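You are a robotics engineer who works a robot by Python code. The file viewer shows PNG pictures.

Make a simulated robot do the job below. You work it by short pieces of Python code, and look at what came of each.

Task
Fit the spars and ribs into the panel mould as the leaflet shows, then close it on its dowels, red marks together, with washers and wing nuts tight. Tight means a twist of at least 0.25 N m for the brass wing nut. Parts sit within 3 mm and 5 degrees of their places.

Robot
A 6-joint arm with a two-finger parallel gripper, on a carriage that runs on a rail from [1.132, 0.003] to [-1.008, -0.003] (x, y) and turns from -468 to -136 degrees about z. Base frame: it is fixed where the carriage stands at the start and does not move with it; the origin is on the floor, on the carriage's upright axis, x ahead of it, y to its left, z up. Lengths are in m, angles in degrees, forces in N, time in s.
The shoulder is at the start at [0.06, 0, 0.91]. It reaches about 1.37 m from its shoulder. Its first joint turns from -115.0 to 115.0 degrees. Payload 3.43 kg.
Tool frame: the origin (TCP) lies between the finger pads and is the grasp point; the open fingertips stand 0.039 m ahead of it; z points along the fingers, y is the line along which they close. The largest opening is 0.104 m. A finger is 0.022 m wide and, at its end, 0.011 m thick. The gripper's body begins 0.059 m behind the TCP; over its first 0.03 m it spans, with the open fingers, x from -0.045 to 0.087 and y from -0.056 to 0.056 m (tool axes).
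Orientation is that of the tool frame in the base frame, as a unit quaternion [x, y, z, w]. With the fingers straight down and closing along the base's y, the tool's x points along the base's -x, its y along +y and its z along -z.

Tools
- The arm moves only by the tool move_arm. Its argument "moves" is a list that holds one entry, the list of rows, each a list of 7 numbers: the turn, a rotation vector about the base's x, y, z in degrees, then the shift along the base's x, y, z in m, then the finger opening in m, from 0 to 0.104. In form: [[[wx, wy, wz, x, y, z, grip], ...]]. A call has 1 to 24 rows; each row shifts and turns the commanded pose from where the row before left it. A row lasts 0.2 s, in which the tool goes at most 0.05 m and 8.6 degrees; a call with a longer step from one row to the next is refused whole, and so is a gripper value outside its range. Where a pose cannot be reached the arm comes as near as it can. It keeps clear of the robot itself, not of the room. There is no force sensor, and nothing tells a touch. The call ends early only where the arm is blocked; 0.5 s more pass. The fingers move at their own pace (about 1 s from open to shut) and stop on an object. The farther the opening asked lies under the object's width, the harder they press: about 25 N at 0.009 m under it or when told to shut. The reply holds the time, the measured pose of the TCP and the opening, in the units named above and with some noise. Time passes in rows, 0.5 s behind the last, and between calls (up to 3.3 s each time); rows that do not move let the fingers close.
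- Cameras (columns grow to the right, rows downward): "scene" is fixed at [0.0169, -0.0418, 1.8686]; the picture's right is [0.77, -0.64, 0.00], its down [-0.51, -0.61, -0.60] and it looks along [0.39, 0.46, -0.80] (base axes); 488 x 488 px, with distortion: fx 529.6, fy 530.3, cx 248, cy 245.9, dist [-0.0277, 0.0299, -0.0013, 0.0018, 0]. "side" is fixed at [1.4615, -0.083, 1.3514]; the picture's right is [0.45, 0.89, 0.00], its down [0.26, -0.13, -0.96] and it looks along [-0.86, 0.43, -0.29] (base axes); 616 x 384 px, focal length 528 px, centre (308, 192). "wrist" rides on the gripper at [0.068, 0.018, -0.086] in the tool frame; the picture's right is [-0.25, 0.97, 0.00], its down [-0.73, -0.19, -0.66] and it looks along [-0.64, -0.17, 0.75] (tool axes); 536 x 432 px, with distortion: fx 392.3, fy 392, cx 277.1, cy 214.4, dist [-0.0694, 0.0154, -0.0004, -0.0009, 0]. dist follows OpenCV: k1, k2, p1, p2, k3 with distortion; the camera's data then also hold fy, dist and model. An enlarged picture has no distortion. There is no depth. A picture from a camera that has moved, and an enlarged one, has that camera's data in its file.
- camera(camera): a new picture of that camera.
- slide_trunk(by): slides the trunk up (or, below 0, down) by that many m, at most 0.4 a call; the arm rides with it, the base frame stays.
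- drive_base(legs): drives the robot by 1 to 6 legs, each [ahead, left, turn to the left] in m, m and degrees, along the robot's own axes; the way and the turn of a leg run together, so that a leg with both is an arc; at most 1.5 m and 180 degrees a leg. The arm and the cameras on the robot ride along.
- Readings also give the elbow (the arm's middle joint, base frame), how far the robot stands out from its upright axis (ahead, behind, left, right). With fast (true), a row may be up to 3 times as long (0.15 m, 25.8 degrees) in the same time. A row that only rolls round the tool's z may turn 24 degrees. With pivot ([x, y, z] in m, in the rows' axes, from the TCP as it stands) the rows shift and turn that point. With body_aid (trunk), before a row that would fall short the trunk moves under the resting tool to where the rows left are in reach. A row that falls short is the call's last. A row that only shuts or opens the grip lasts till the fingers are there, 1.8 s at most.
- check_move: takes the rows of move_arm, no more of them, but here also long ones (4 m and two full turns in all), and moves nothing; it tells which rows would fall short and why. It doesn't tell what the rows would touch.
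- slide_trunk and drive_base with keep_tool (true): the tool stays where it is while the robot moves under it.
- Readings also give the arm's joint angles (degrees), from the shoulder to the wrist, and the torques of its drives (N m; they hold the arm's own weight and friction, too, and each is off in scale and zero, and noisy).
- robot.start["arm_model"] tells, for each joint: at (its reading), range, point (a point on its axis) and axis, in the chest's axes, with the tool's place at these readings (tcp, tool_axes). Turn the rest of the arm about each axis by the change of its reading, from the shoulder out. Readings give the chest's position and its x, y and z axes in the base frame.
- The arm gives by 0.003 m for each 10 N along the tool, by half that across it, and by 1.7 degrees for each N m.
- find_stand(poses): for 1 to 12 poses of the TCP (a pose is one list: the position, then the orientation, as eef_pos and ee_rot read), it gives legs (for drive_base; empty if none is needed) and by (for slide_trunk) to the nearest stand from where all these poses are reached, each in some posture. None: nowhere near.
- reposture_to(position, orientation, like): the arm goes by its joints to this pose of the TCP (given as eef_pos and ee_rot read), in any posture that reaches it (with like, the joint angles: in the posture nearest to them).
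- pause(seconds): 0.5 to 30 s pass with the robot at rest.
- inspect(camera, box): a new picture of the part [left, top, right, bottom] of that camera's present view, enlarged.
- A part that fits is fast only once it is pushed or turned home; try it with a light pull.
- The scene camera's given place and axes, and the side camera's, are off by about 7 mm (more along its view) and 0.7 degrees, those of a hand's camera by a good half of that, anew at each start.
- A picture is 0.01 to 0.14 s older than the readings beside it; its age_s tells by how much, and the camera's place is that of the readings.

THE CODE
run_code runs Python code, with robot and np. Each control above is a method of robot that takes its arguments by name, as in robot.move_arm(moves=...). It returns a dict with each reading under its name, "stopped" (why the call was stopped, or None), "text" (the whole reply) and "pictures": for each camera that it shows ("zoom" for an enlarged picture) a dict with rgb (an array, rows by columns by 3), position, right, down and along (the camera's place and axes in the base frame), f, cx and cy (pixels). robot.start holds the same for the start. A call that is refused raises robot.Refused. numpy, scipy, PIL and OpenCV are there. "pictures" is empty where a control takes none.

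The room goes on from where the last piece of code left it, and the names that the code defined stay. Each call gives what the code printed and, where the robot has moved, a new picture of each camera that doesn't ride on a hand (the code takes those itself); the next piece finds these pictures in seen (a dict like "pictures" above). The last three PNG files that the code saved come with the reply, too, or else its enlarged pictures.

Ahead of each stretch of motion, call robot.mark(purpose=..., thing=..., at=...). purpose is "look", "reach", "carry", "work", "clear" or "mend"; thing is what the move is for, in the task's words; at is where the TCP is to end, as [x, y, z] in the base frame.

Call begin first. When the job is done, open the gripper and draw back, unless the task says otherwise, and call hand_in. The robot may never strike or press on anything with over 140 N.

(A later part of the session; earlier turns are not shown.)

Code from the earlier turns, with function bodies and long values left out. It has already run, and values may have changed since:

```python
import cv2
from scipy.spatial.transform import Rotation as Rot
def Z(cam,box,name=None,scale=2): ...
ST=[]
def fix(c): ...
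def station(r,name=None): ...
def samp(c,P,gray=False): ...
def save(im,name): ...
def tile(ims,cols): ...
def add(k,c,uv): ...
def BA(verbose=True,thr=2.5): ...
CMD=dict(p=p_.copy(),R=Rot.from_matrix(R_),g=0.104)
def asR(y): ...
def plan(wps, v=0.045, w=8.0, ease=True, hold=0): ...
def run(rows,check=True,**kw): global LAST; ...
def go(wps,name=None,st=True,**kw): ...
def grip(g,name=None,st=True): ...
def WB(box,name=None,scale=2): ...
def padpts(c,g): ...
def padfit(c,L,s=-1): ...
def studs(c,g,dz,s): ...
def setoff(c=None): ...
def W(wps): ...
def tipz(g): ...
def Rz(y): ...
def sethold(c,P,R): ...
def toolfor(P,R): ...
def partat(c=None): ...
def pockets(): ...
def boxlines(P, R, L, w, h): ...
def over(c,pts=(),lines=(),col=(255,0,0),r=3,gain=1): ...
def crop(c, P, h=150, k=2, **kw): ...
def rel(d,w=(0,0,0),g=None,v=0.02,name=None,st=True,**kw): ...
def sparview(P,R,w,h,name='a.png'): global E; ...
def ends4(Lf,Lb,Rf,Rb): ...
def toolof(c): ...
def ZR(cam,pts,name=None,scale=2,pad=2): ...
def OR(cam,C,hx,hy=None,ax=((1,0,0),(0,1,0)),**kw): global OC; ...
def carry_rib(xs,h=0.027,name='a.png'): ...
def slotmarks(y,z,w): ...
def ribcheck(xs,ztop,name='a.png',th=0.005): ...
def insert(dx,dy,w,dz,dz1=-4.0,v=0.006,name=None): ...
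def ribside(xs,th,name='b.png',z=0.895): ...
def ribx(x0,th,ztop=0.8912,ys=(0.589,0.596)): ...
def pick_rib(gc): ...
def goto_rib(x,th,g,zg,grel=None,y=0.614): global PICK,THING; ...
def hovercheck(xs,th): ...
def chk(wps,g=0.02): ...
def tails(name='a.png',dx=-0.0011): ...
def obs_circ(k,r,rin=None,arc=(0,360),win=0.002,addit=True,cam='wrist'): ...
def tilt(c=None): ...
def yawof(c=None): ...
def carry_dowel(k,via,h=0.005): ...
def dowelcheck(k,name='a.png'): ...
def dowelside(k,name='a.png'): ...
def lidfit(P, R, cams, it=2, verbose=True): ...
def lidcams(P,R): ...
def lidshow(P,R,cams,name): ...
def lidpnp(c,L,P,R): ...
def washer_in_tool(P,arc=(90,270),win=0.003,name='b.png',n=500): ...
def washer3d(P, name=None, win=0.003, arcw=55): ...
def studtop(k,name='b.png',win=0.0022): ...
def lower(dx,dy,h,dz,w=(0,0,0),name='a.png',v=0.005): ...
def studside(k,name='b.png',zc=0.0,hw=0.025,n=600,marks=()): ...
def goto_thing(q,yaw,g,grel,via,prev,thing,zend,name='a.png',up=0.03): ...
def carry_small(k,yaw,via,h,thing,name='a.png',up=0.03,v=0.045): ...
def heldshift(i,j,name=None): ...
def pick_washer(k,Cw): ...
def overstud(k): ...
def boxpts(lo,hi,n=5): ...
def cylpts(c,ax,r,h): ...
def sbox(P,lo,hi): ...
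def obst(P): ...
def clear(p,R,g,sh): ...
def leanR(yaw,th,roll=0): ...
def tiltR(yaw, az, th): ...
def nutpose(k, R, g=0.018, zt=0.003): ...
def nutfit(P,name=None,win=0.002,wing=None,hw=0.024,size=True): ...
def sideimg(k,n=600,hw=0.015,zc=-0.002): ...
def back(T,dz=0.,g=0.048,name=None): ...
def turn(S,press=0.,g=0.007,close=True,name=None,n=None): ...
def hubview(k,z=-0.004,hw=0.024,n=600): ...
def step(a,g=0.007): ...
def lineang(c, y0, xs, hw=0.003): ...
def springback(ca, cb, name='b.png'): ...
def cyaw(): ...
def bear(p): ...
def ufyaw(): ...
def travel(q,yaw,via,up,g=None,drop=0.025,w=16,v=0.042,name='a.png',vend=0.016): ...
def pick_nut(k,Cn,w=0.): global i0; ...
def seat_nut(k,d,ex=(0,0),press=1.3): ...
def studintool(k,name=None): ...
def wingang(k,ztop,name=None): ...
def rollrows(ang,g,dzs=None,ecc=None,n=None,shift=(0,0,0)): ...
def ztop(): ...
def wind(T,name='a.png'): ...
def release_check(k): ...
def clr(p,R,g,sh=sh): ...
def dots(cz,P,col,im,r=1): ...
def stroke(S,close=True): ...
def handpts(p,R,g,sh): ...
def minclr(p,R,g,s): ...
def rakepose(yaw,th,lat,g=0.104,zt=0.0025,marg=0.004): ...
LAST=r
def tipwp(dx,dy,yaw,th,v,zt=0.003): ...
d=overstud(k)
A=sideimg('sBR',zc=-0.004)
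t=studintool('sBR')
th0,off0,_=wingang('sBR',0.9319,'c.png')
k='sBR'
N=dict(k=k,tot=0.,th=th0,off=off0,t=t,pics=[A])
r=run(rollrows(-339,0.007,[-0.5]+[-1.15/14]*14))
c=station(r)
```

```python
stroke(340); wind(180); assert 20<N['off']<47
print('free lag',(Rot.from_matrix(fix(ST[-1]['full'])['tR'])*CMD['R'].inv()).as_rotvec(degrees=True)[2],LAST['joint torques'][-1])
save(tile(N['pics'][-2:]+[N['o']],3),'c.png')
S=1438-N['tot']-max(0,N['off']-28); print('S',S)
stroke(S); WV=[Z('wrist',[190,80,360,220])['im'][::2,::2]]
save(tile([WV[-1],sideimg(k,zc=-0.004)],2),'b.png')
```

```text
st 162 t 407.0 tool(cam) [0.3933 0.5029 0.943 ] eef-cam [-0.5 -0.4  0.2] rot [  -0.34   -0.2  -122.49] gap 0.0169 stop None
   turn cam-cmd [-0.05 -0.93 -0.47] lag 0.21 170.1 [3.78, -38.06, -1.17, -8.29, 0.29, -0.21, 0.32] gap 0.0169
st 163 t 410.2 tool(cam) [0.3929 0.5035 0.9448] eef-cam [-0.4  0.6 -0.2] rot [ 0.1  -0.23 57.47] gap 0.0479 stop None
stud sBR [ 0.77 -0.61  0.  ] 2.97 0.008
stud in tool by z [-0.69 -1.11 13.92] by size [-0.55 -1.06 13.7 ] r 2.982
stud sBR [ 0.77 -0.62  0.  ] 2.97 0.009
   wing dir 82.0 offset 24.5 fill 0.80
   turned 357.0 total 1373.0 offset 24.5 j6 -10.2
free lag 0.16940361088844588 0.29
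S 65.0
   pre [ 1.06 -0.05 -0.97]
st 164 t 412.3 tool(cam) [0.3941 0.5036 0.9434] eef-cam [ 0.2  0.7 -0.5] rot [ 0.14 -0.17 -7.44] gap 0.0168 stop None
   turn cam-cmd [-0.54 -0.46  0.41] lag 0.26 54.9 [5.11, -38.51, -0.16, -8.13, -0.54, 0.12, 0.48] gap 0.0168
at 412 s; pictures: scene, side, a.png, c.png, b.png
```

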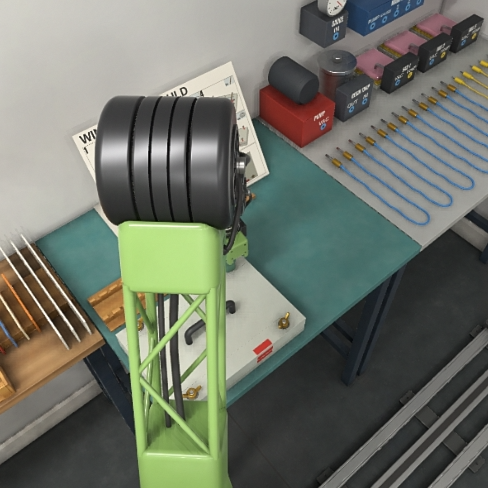

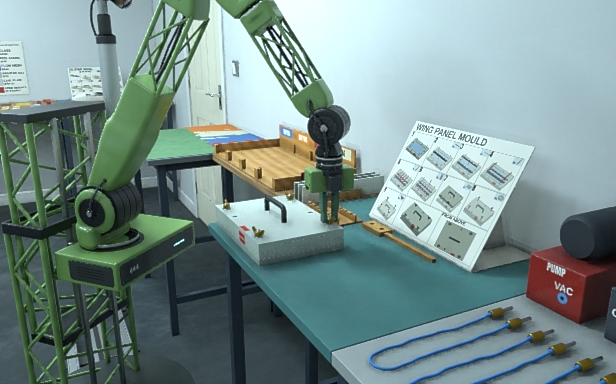

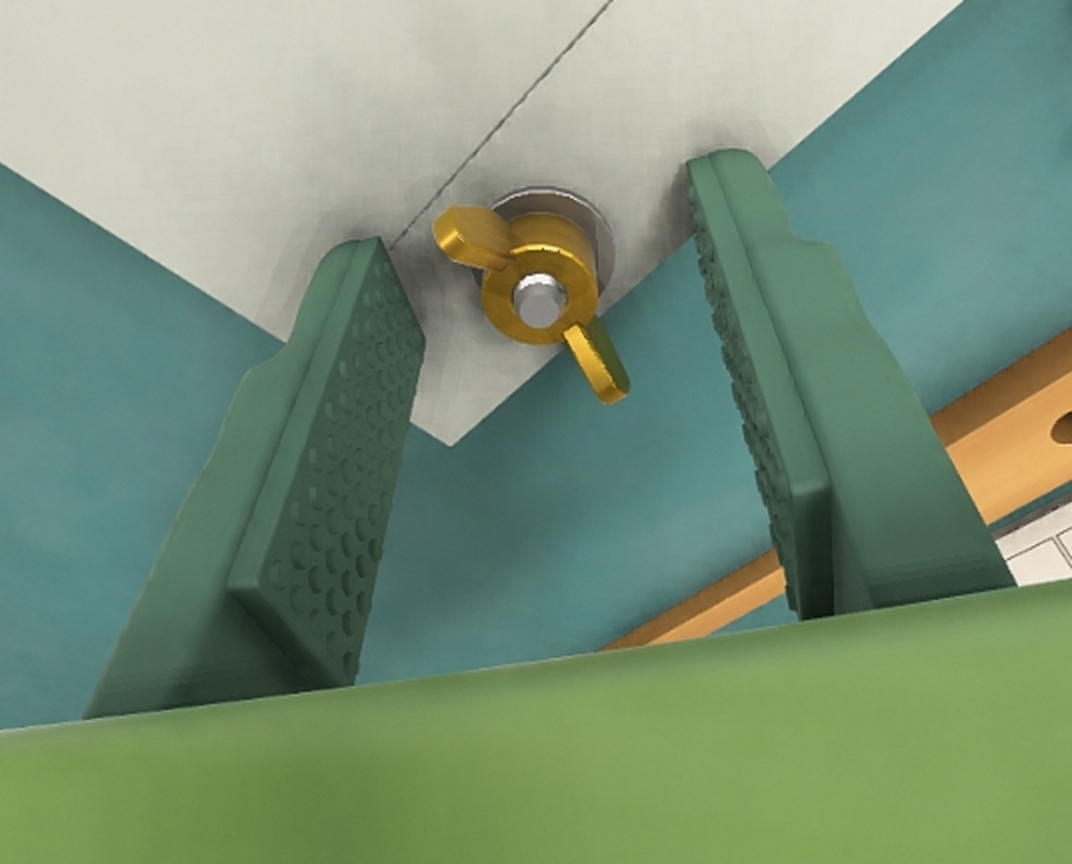

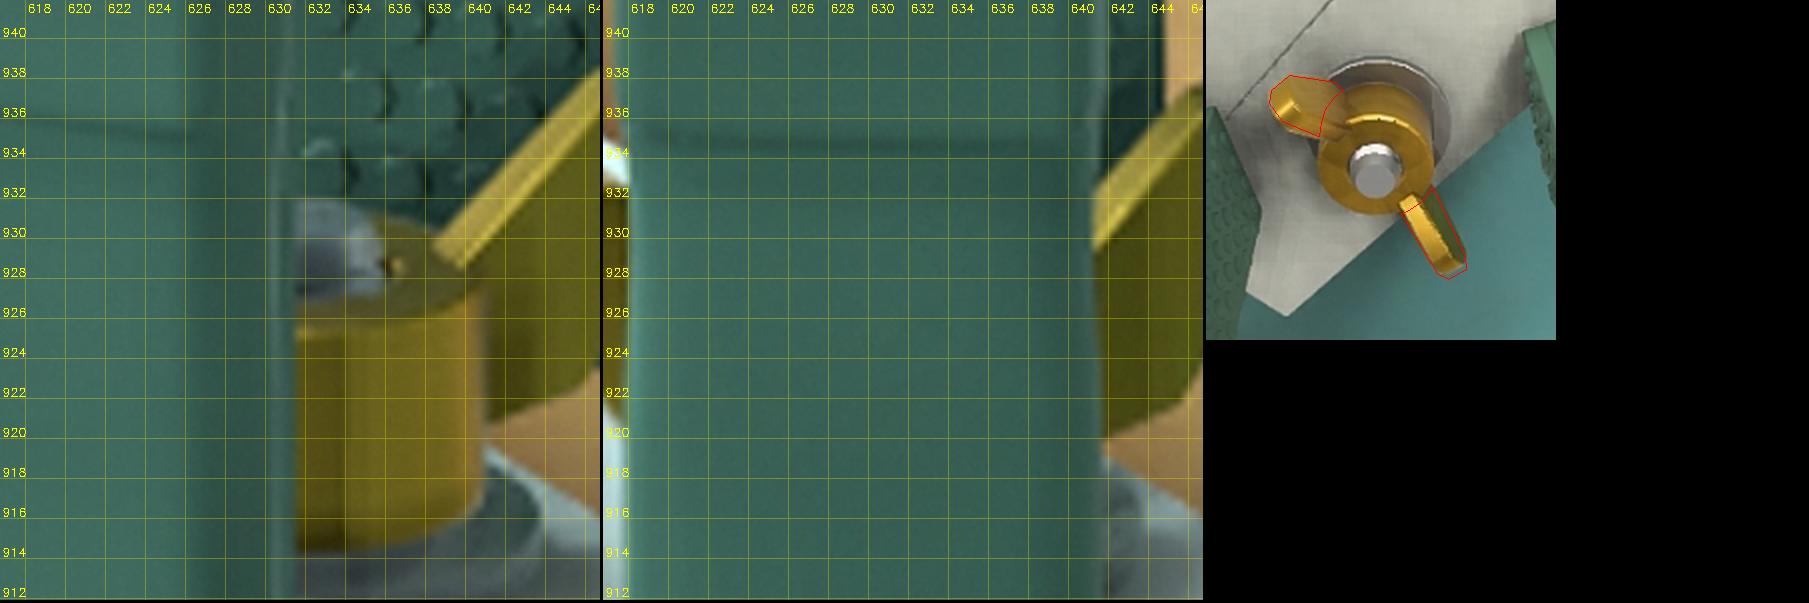

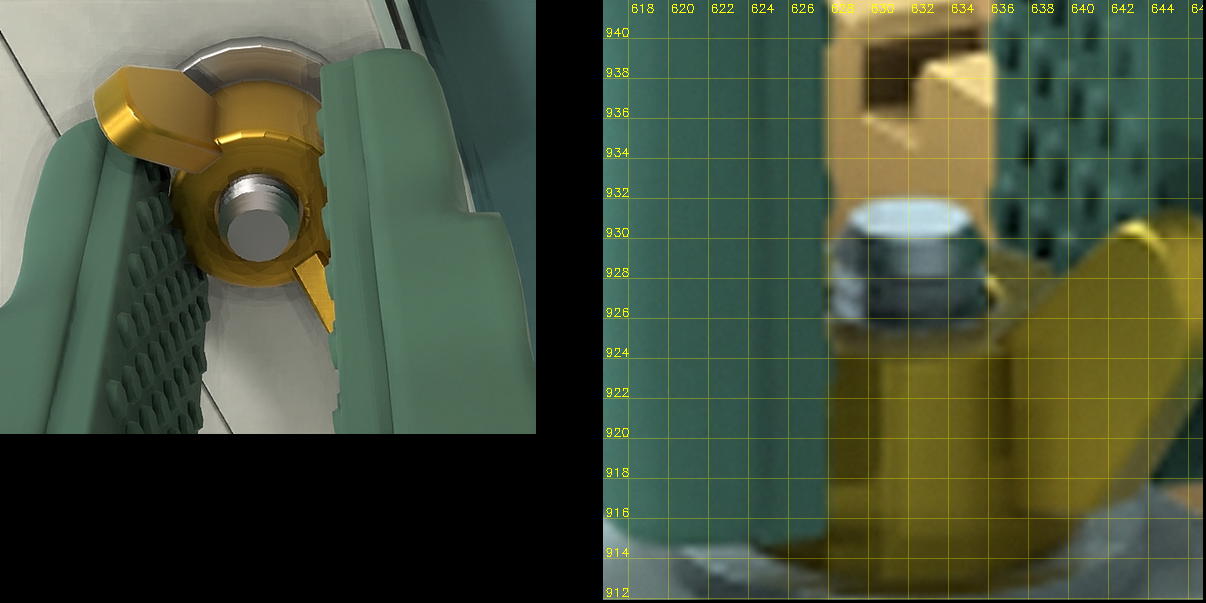

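```python
for a in (18,10,8,6):
    l,t,g=step(a)
    if l>1.08: break
save(tile(WV,3),'b.png')
```

```text
st 165 t 413.3 tool(cam) [0.3939 0.5038 0.943 ] eef-cam [ 0.2  0.5 -0.1] rot [ -0.01  -0.2  -25.09] gap 0.0172 stop None
   step 18 lag 0.61 0.52 j6 72.8 tq6 0.57 gap 0.0172
st 166 t 414.0 tool(cam) [0.394  0.504  0.9435] eef-cam [ 0.1  0.3 -0.5] rot [  0.    -0.07 -34.62] gap 0.0177 stop None
   step 10 lag 1.08 1.15 j6 82.3 tq6 0.61 gap 0.0177
at 414 s; pictures: scene, side, b.png
```

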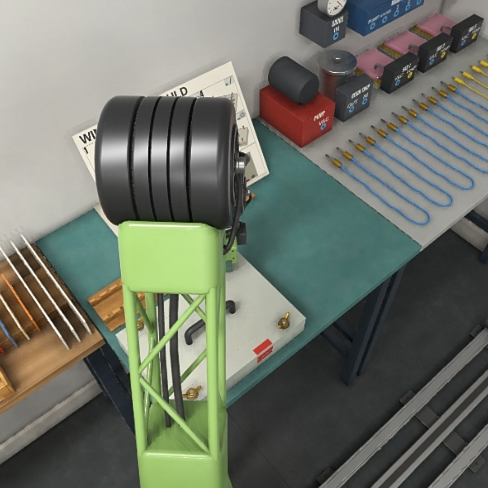

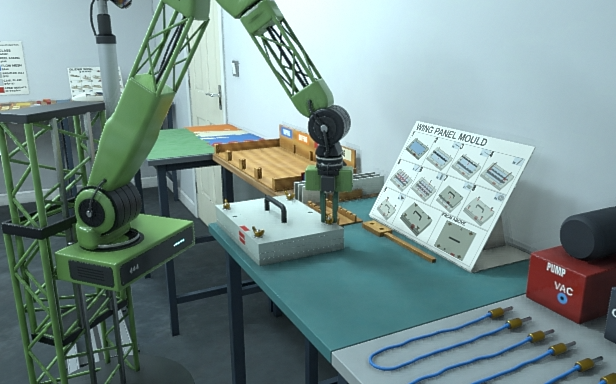

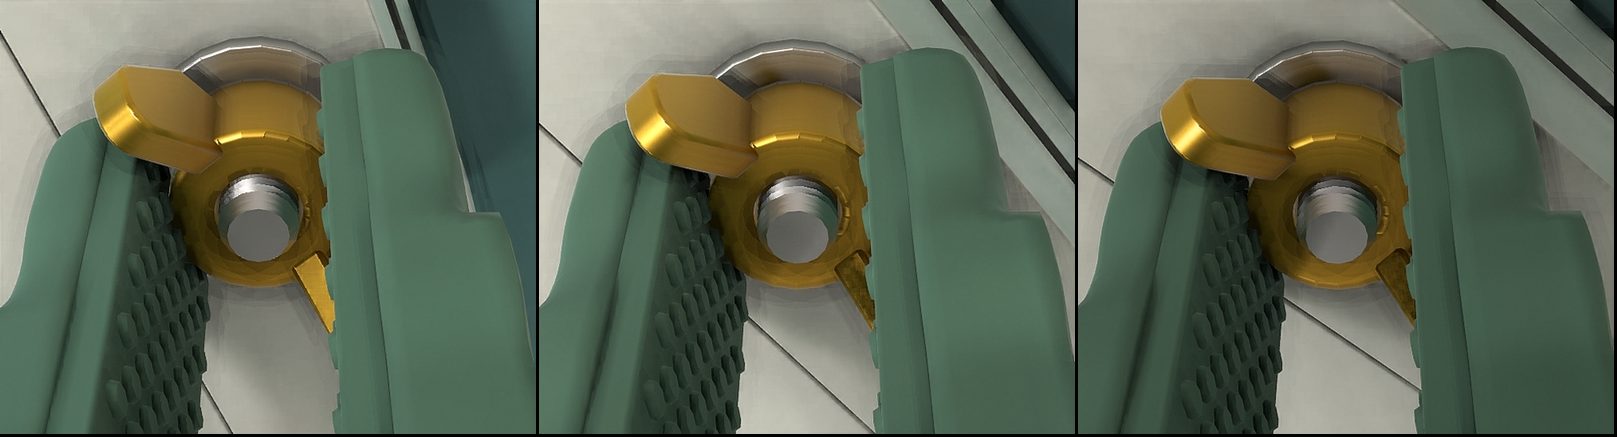

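```python
step(4); print(release_check('sBR'))
```

```text
st 167 t 414.5 tool(cam) [0.3939 0.504  0.9426] eef-cam [0.1 0.3 0.4] rot [ -0.11  -0.04 -38.23] gap 0.0177 stop None
   step 4 lag 1.47 1.42 j6 85.9 tq6 0.71 gap 0.0177
st 168 t 415.1 tool(cam) [0.3948 0.504  0.9429] eef-cam [0.4 0.2 0.3] rot [  0.01  -0.19 -39.19] gap 0.0304 stop None
   cam-cmd mm [ 0.17 -0.04 -0.02] deg [-0.06 -0.17  0.51] tq [2.33, -36.79, -2.48, -8.95, -0.35, 0.15, -0.04]
spring-back: cam 0.96 eef 1.09 j6 0.90 tq 0.71 -0.04
stud sBR [-0.03  0.8   0.  ] 2.96 0.01
   wing dir 172.0 offset 31.2 fill 0.92
(np.float64(172.0), np.float64(31.191340697297505))
at 415 s; pictures: scene, side, a.png, b.png, c.png
```

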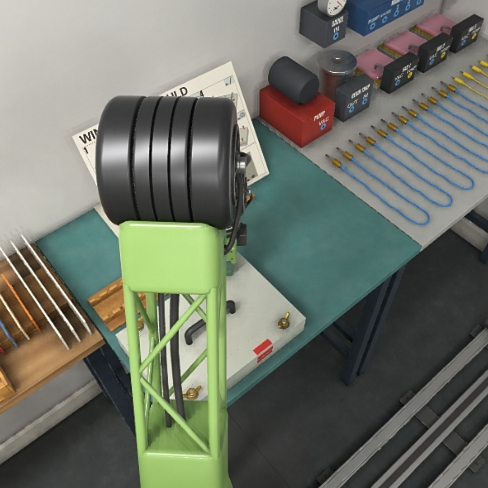

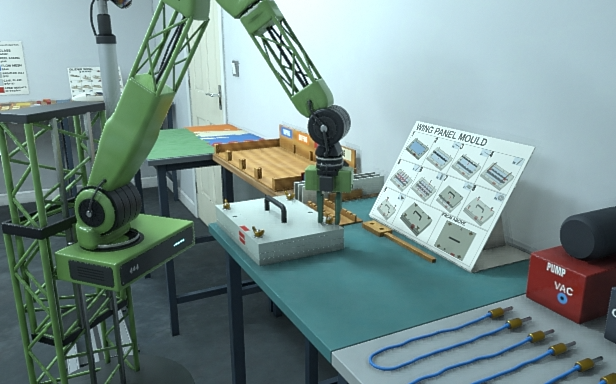

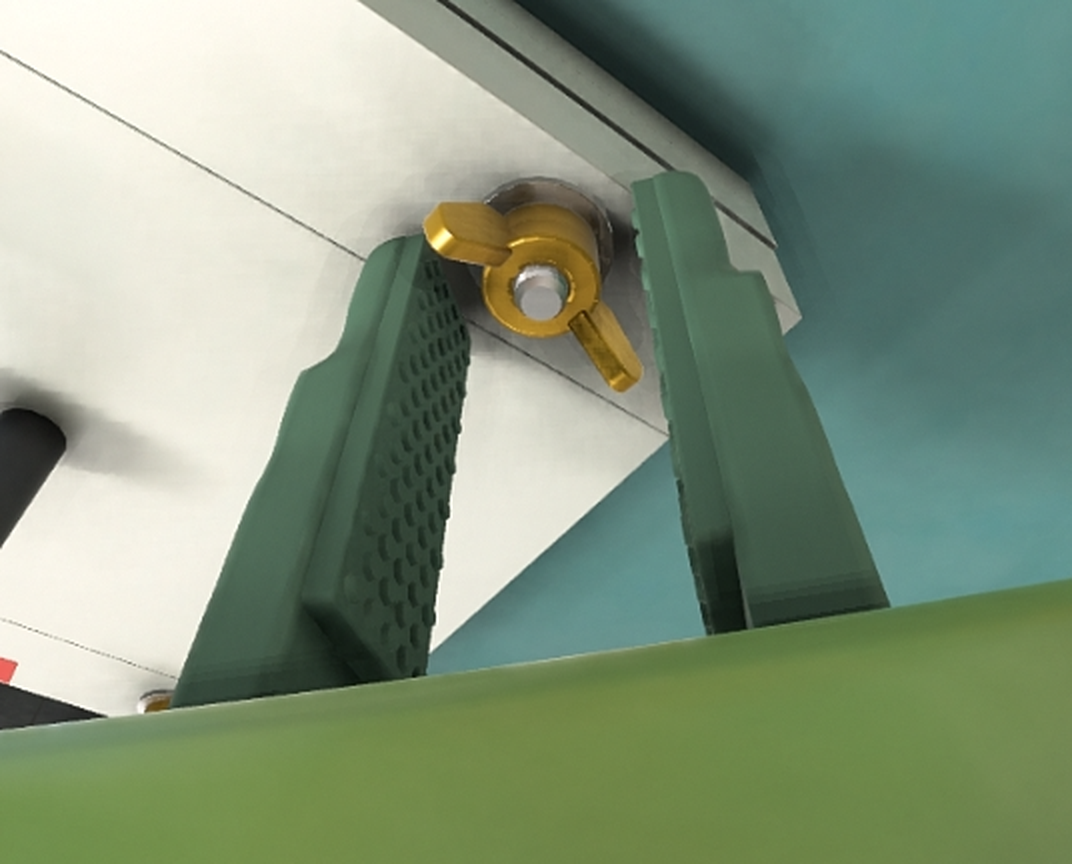

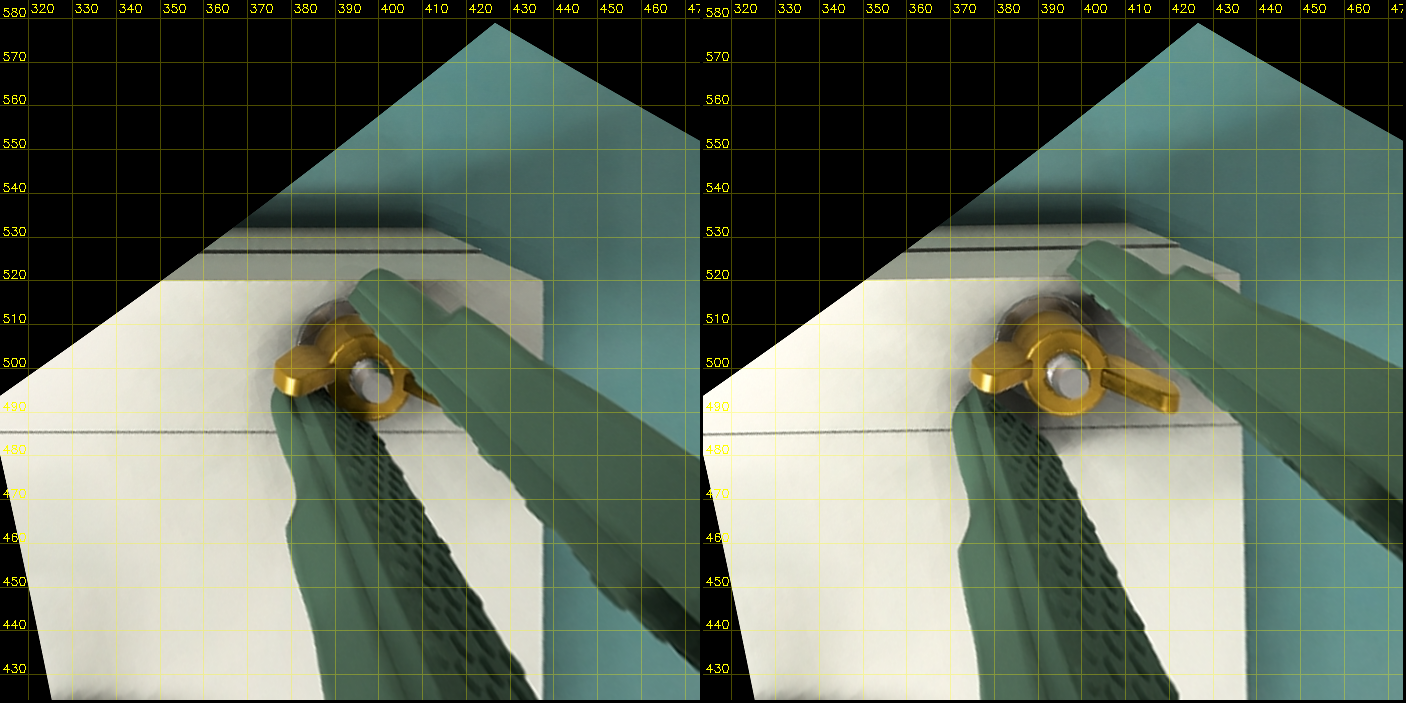

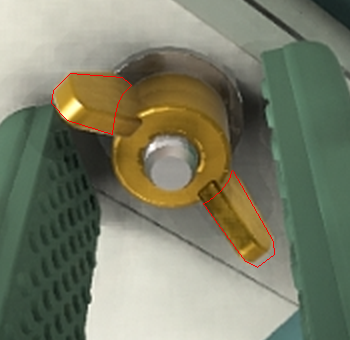

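```python
from scipy.ndimage import map_coordinates
def edgepos(im,p,q,hw=7):
    p=np.array(p,float); q=np.array(q,float); s=np.linspace(0,1,60)[:,None]; P=p+(q-p)*s; t=np.linspace(-hw,hw,141)
    X=P[:,0:1]+t[None]; Y=P[:,1:2]+0*t[None]; I=np.stack([map_coordinates(im[...,j].astype(float),[Y,X],order=1) for j in range(3)],-1)
    g=np.linalg.norm(cv2.GaussianBlur(np.gradient(I,axis=1),(0,0),sigmaX=8,sigmaY=1.5),axis=2); g[:,:10]=0; g[:,-10:]=0
    return np.median(t[g.argmax(1)])
groups={'FR':[99,101,105,107,108,109,110],'FL':[117,119,121,123,125,126,127],'BL':[134,136,138,140,142,143,144,145],'BR':[156,158,160,162,164,165,166,167]}
for kk,L in groups.items():
    print(kk)
    for i in L:
        im=ST[i]['full']['im']; r_=ST[i]['r']
        a1=edgepos(im,(330,430),(268,630)); a2=edgepos(im,(730,430),(778,590))
        print('  ',i,'L %.2f R %.2f spread px %.2f'%(a1,a2,a2-a1),'gap',r_['finger_gap'],'tq',r_['joint torques'][-1])
save(tile([ST[i]['full']['im'][150:420,390:700] for i in(110,127,145,167)],2),'a.png')
free=[s['r']['joint torques'][-1] for j,s in enumerate(ST) if j>83 and j not in(109,110,125,126,127,142,143,144,145,164,165,166,167)]
print(np.mean(free),np.std(free),len(free))
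```

```text
FR
   99 L -3.40 R 5.25 spread px 8.65 gap 0.0173 tq 0.16
   101 L -1.80 R 3.50 spread px 5.30 gap 0.0169 tq 0.09
   105 L -1.40 R 3.85 spread px 5.25 gap 0.0162 tq 0.33
   107 L -3.90 R 5.55 spread px 9.45 gap 0.0169 tq 0.18
   108 L -3.60 R 5.35 spread px 8.95 gap 0.0169 tq 0.35
   109 L -3.95 R 5.50 spread px 9.45 gap 0.0169 tq 0.17
   110 L -6.00 R 4.75 spread px 10.75 gap 0.0175 tq 0.87
FL
   117 L -2.45 R 3.95 spread px 6.40 gap 0.0169 tq 0.33
   119 L -3.95 R -2.40 spread px 1.55 gap 0.0181 tq 0.24
   121 L -1.20 R 3.75 spread px 4.95 gap 0.0168 tq 0.23
   123 L -0.40 R 5.40 spread px 5.80 gap 0.0175 tq 0.08
   125 L -2.45 R 4.80 spread px 7.25 gap 0.0167 tq 0.31
   126 L -4.15 R 6.00 spread px 10.15 gap 0.0173 tq 0.59
   127 L -5.45 R 6.00 spread px 11.45 gap 0.0173 tq 0.94
BL
   134 L -5.30 R 6.00 spread px 11.30 gap 0.0182 tq 0.45
   136 L -1.75 R 4.70 spread px 6.45 gap 0.0169 tq 0.1
   138 L -0.80 R 4.60 spread px 5.40 gap 0.017 tq 0.47
   140 L -1.35 R 4.90 spread px 6.25 gap 0.017 tq 0.31
   142 L -2.10 R 5.10 spread px 7.20 gap 0.0166 tq 0.71
   143 L -3.45 R 5.00 spread px 8.45 gap 0.0173 tq 0.52
   144 L -4.55 R 6.00 spread px 10.55 gap 0.0174 tq 0.96
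   145 L -5.90 R 5.55 spread px 11.45 gap 0.018 tq 0.93
BR
   156 L -1.80 R 4.65 spread px 6.45 gap 0.0167 tq 0.41
   158 L -6.00 R 5.80 spread px 11.80 gap 0.0179 tq 0.29
   160 L -1.45 R 4.20 spread px 5.65 gap 0.0169 tq 0.63
   162 L -2.15 R 5.30 spread px 7.45 gap 0.0169 tq 0.32
   164 L -0.05 R 4.10 spread px 4.15 gap 0.0168 tq 0.48
   165 L -3.10 R 5.90 spread px 9.00 gap 0.0172 tq 0.57
   166 L -4.40 R 6.00 spread px 10.40 gap 0.0177 tq 0.61
   167 L -4.65 R 6.00 spread px 10.65 gap 0.0177 tq 0.71
0.35888888888888887 0.1647351034873492 72
at 415 s; pictures: a.png
```

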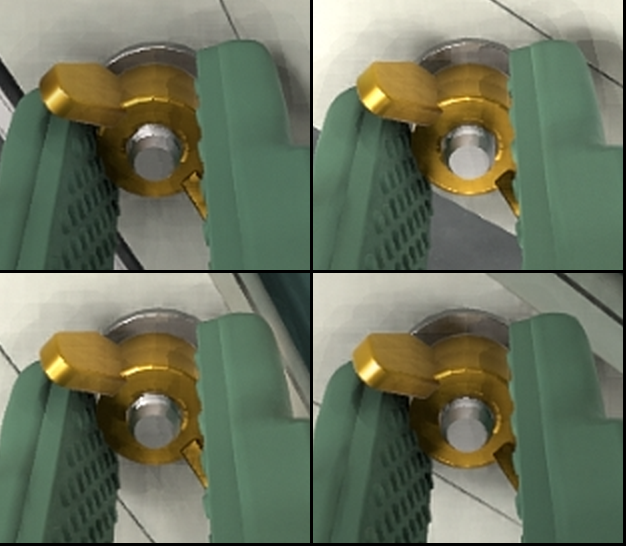

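```python
for kk,L in groups.items():
    out=[]
    for i in L[-5:]:
        im=ST[i]['full']['im']; r_=ST[i]['r']
        a1=edgepos(im,(326,430),(264,630),9)-4; a2=edgepos(im,(735,430),(783,590),9)+5
        out.append((i,round(a1,1),round(a2,1),round(a2-a1,1),r_['joint torques'][-1]))
    print(kk,[tuple(float(x) for x in o) for o in out])
```

```text
FR [(105.0, -1.4, 3.8, 5.2, 0.33), (107.0, -3.9, 6.8, 10.7, 0.18), (108.0, -3.6, 6.9, 10.5, 0.35), (109.0, -4.0, 5.7, 9.7, 0.17), (110.0, -5.9, 8.2, 14.1, 0.87)]
FL [(121.0, -2.2, 3.7, 5.9, 0.23), (123.0, -3.5, 5.3, 8.8, 0.08), (125.0, -2.5, 4.7, 7.2, 0.31), (126.0, -4.2, 7.6, 11.8, 0.59), (127.0, -5.5, 9.2, 14.8, 0.94)]
BL [(140.0, -1.7, 4.9, 6.6, 0.31), (142.0, -2.1, 6.4, 8.5, 0.71), (143.0, -3.4, 5.9, 9.3, 0.52), (144.0, -5.2, 8.3, 13.4, 0.96), (145.0, -5.7, 9.4, 15.1, 0.93)]
BR [(162.0, -2.2, 5.3, 7.5, 0.32), (164.0, 0.0, 4.1, 4.1, 0.48), (165.0, -3.1, 5.8, 8.9, 0.57), (166.0, -4.4, 7.4, 11.8, 0.61), (167.0, -4.6, 8.0, 12.5, 0.71)]
at 415 s; pictures: none, as the robot has not moved
```

```python
robot.mark(purpose='clear',thing='wing nut',at=[0.50,0.36,1.12])
p0=CMD['p'].copy(); R=CMD['R']
c=go([(p0+[0,0,0.035],R,None,0.02),(p0+[0.02,-0.03,0.11],R,0.08),(np.array([0.50,0.36,1.12]),R,None)])
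cz=ZR('side',[(x,y,z) for x in(0.11,0.45) for y in(0.29,0.53) for z in(0.86,0.96)],'a.png')
save(tile([sideimg(k_,n=450,hw=0.024,zc=-0.008) for k_ in('sFL','sFR','sBL','sBR')],2),'b.png')
cz=ZR('scene',[(x,y,z) for x in(0.08,0.8) for y in(0.29,0.75) for z in(0.86,0.96)],'c.png')
```

```text
st 169 t 418.0 tool(cam) [0.5003 0.3604 1.1202] eef-cam [-0.1  0.5 -0.1] rot [  0.04  -0.2  -39.36] gap 0.0806 stop None
   cam-cmd mm [0.27 0.41 0.23] deg [-0.03 -0.19  0.33] tq [3.74, -29.32, -2.19, -11.66, -0.45, 0.05, 0.49]
at 418 s; pictures: scene, side, a.png, b.png, c.png
```

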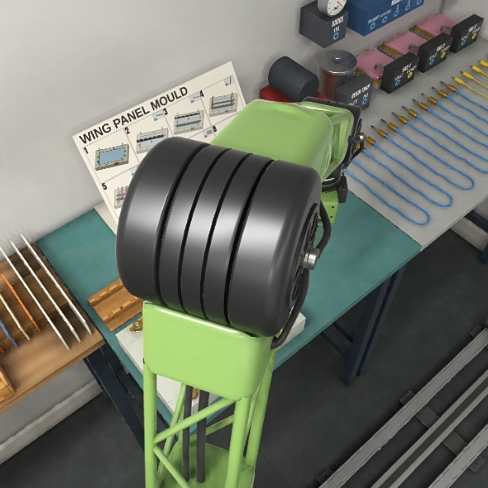

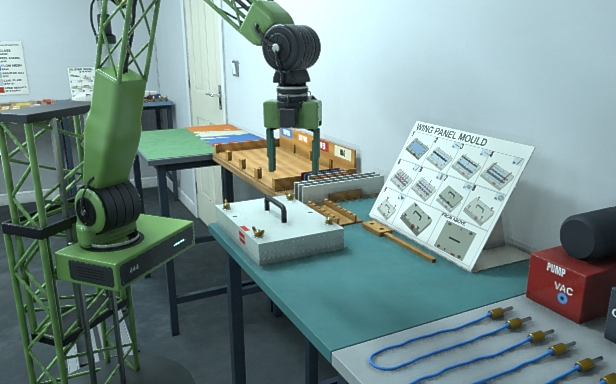

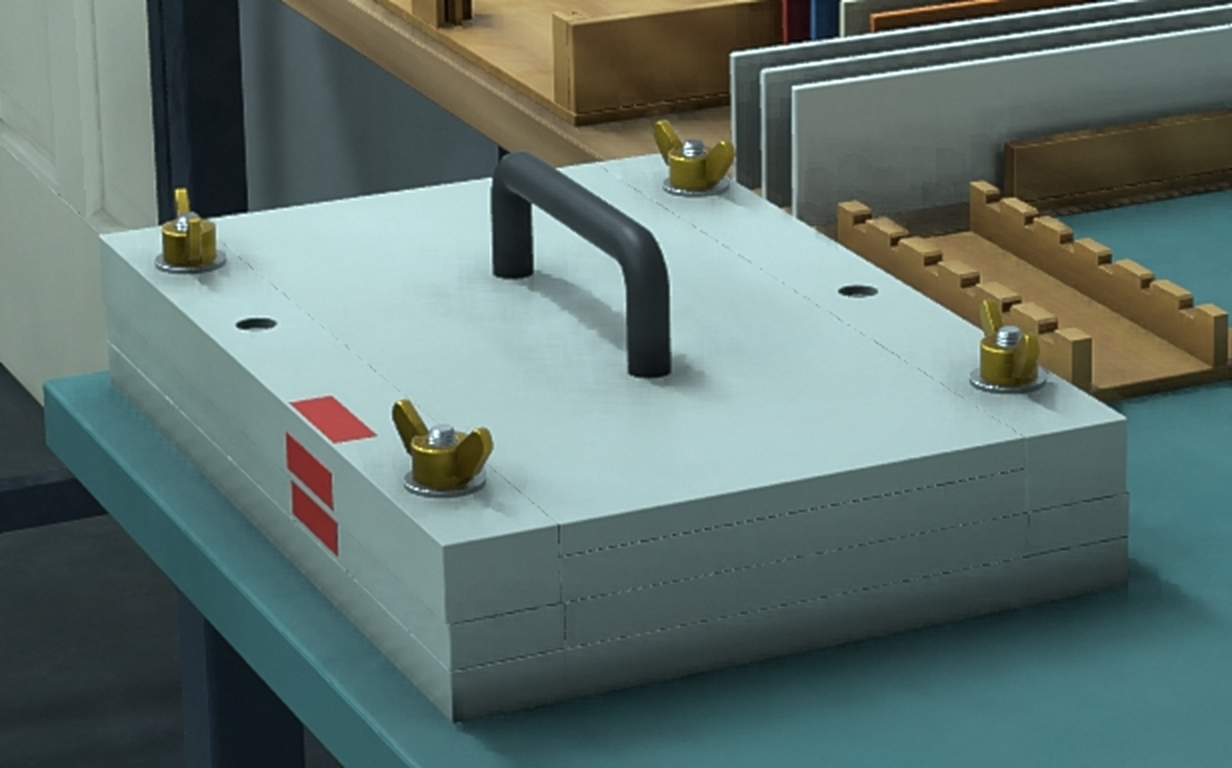

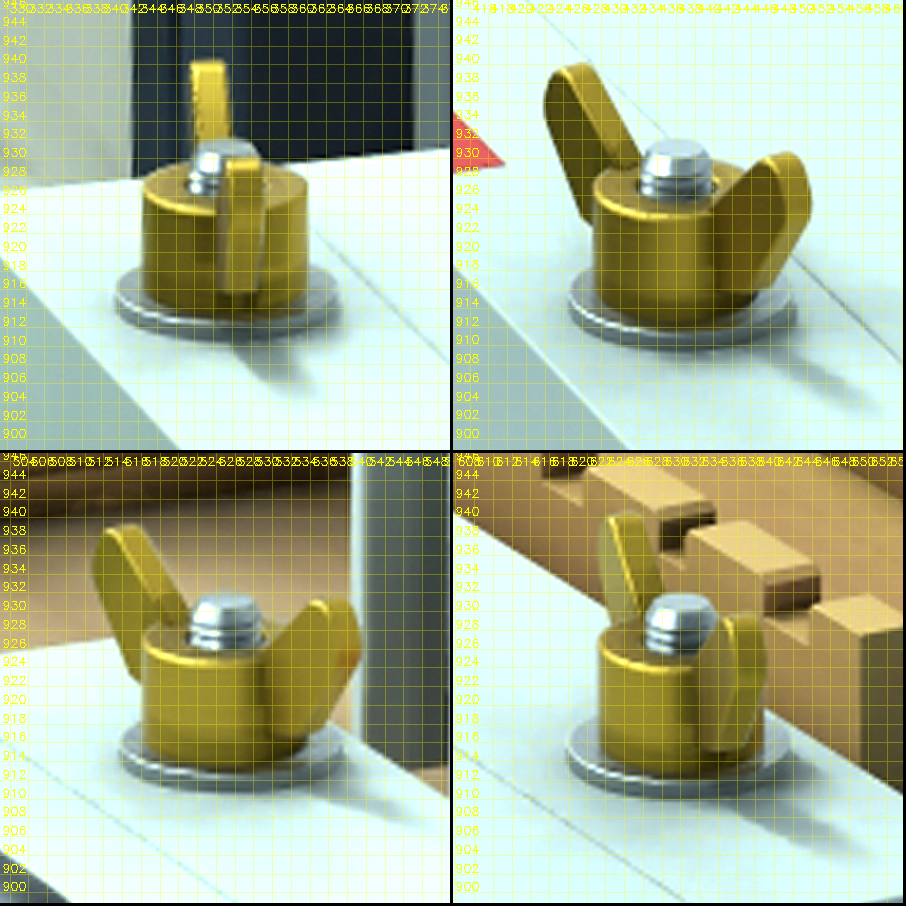

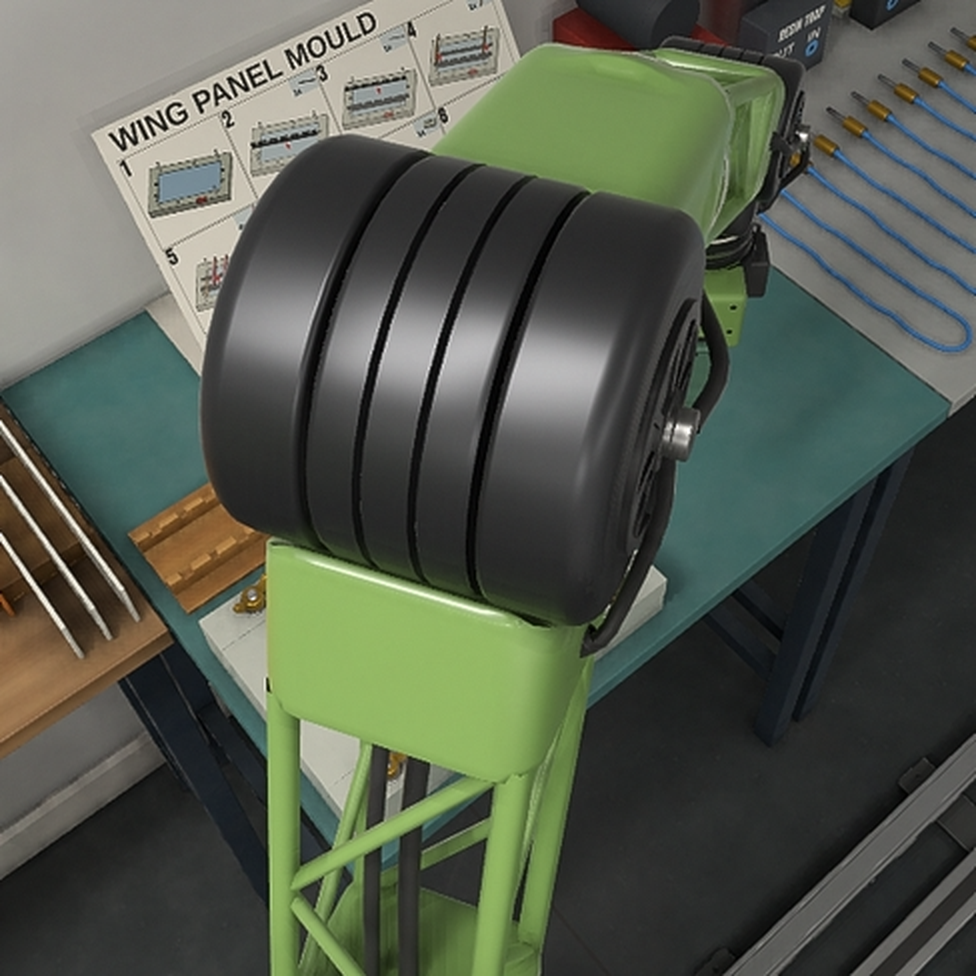

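```python
s0=robot.start['pictures']['side']['rgb']; s1=robot.camera(camera='side')['pictures']['side']['rgb']
f=lambda x:cv2.resize(x,None,fx=1.6,fy=1.6,interpolation=cv2.INTER_CUBIC)
df=np.clip(np.abs(cv2.GaussianBlur(s0,(0,0),0.8).astype(int)-cv2.GaussianBlur(s1,(0,0),0.8))*4,0,255).astype(np.uint8)
save(np.vstack([f(s0)[150:],f(s1)[150:],f(df)[150:]]),'a.png')
```

```text
at 418 s; pictures: a.png
```

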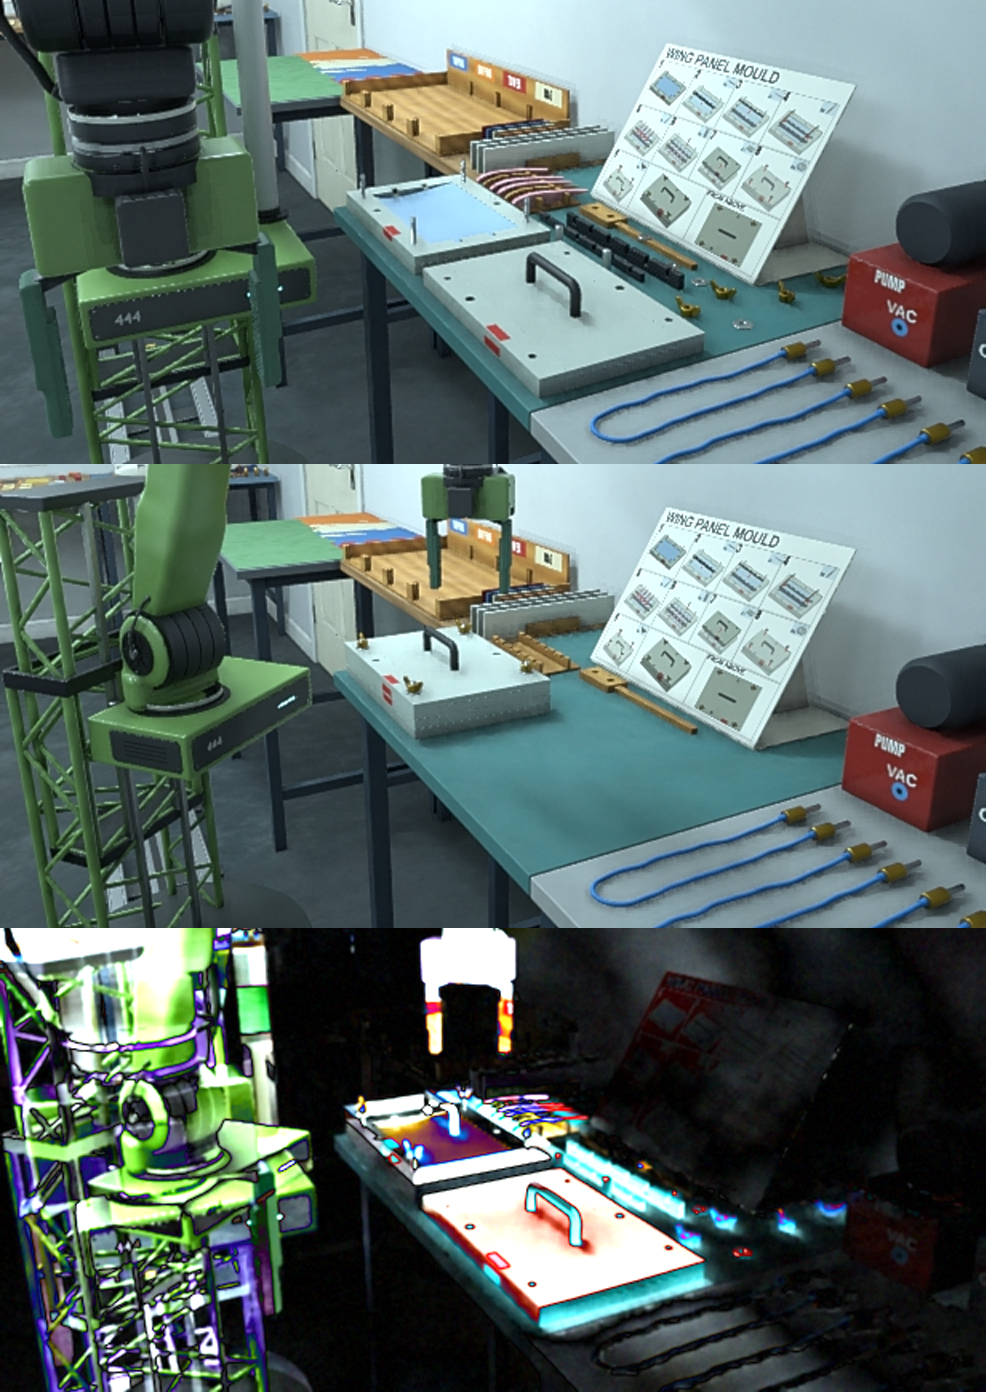

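Request:
hand_in()

```text
Handed in.
```

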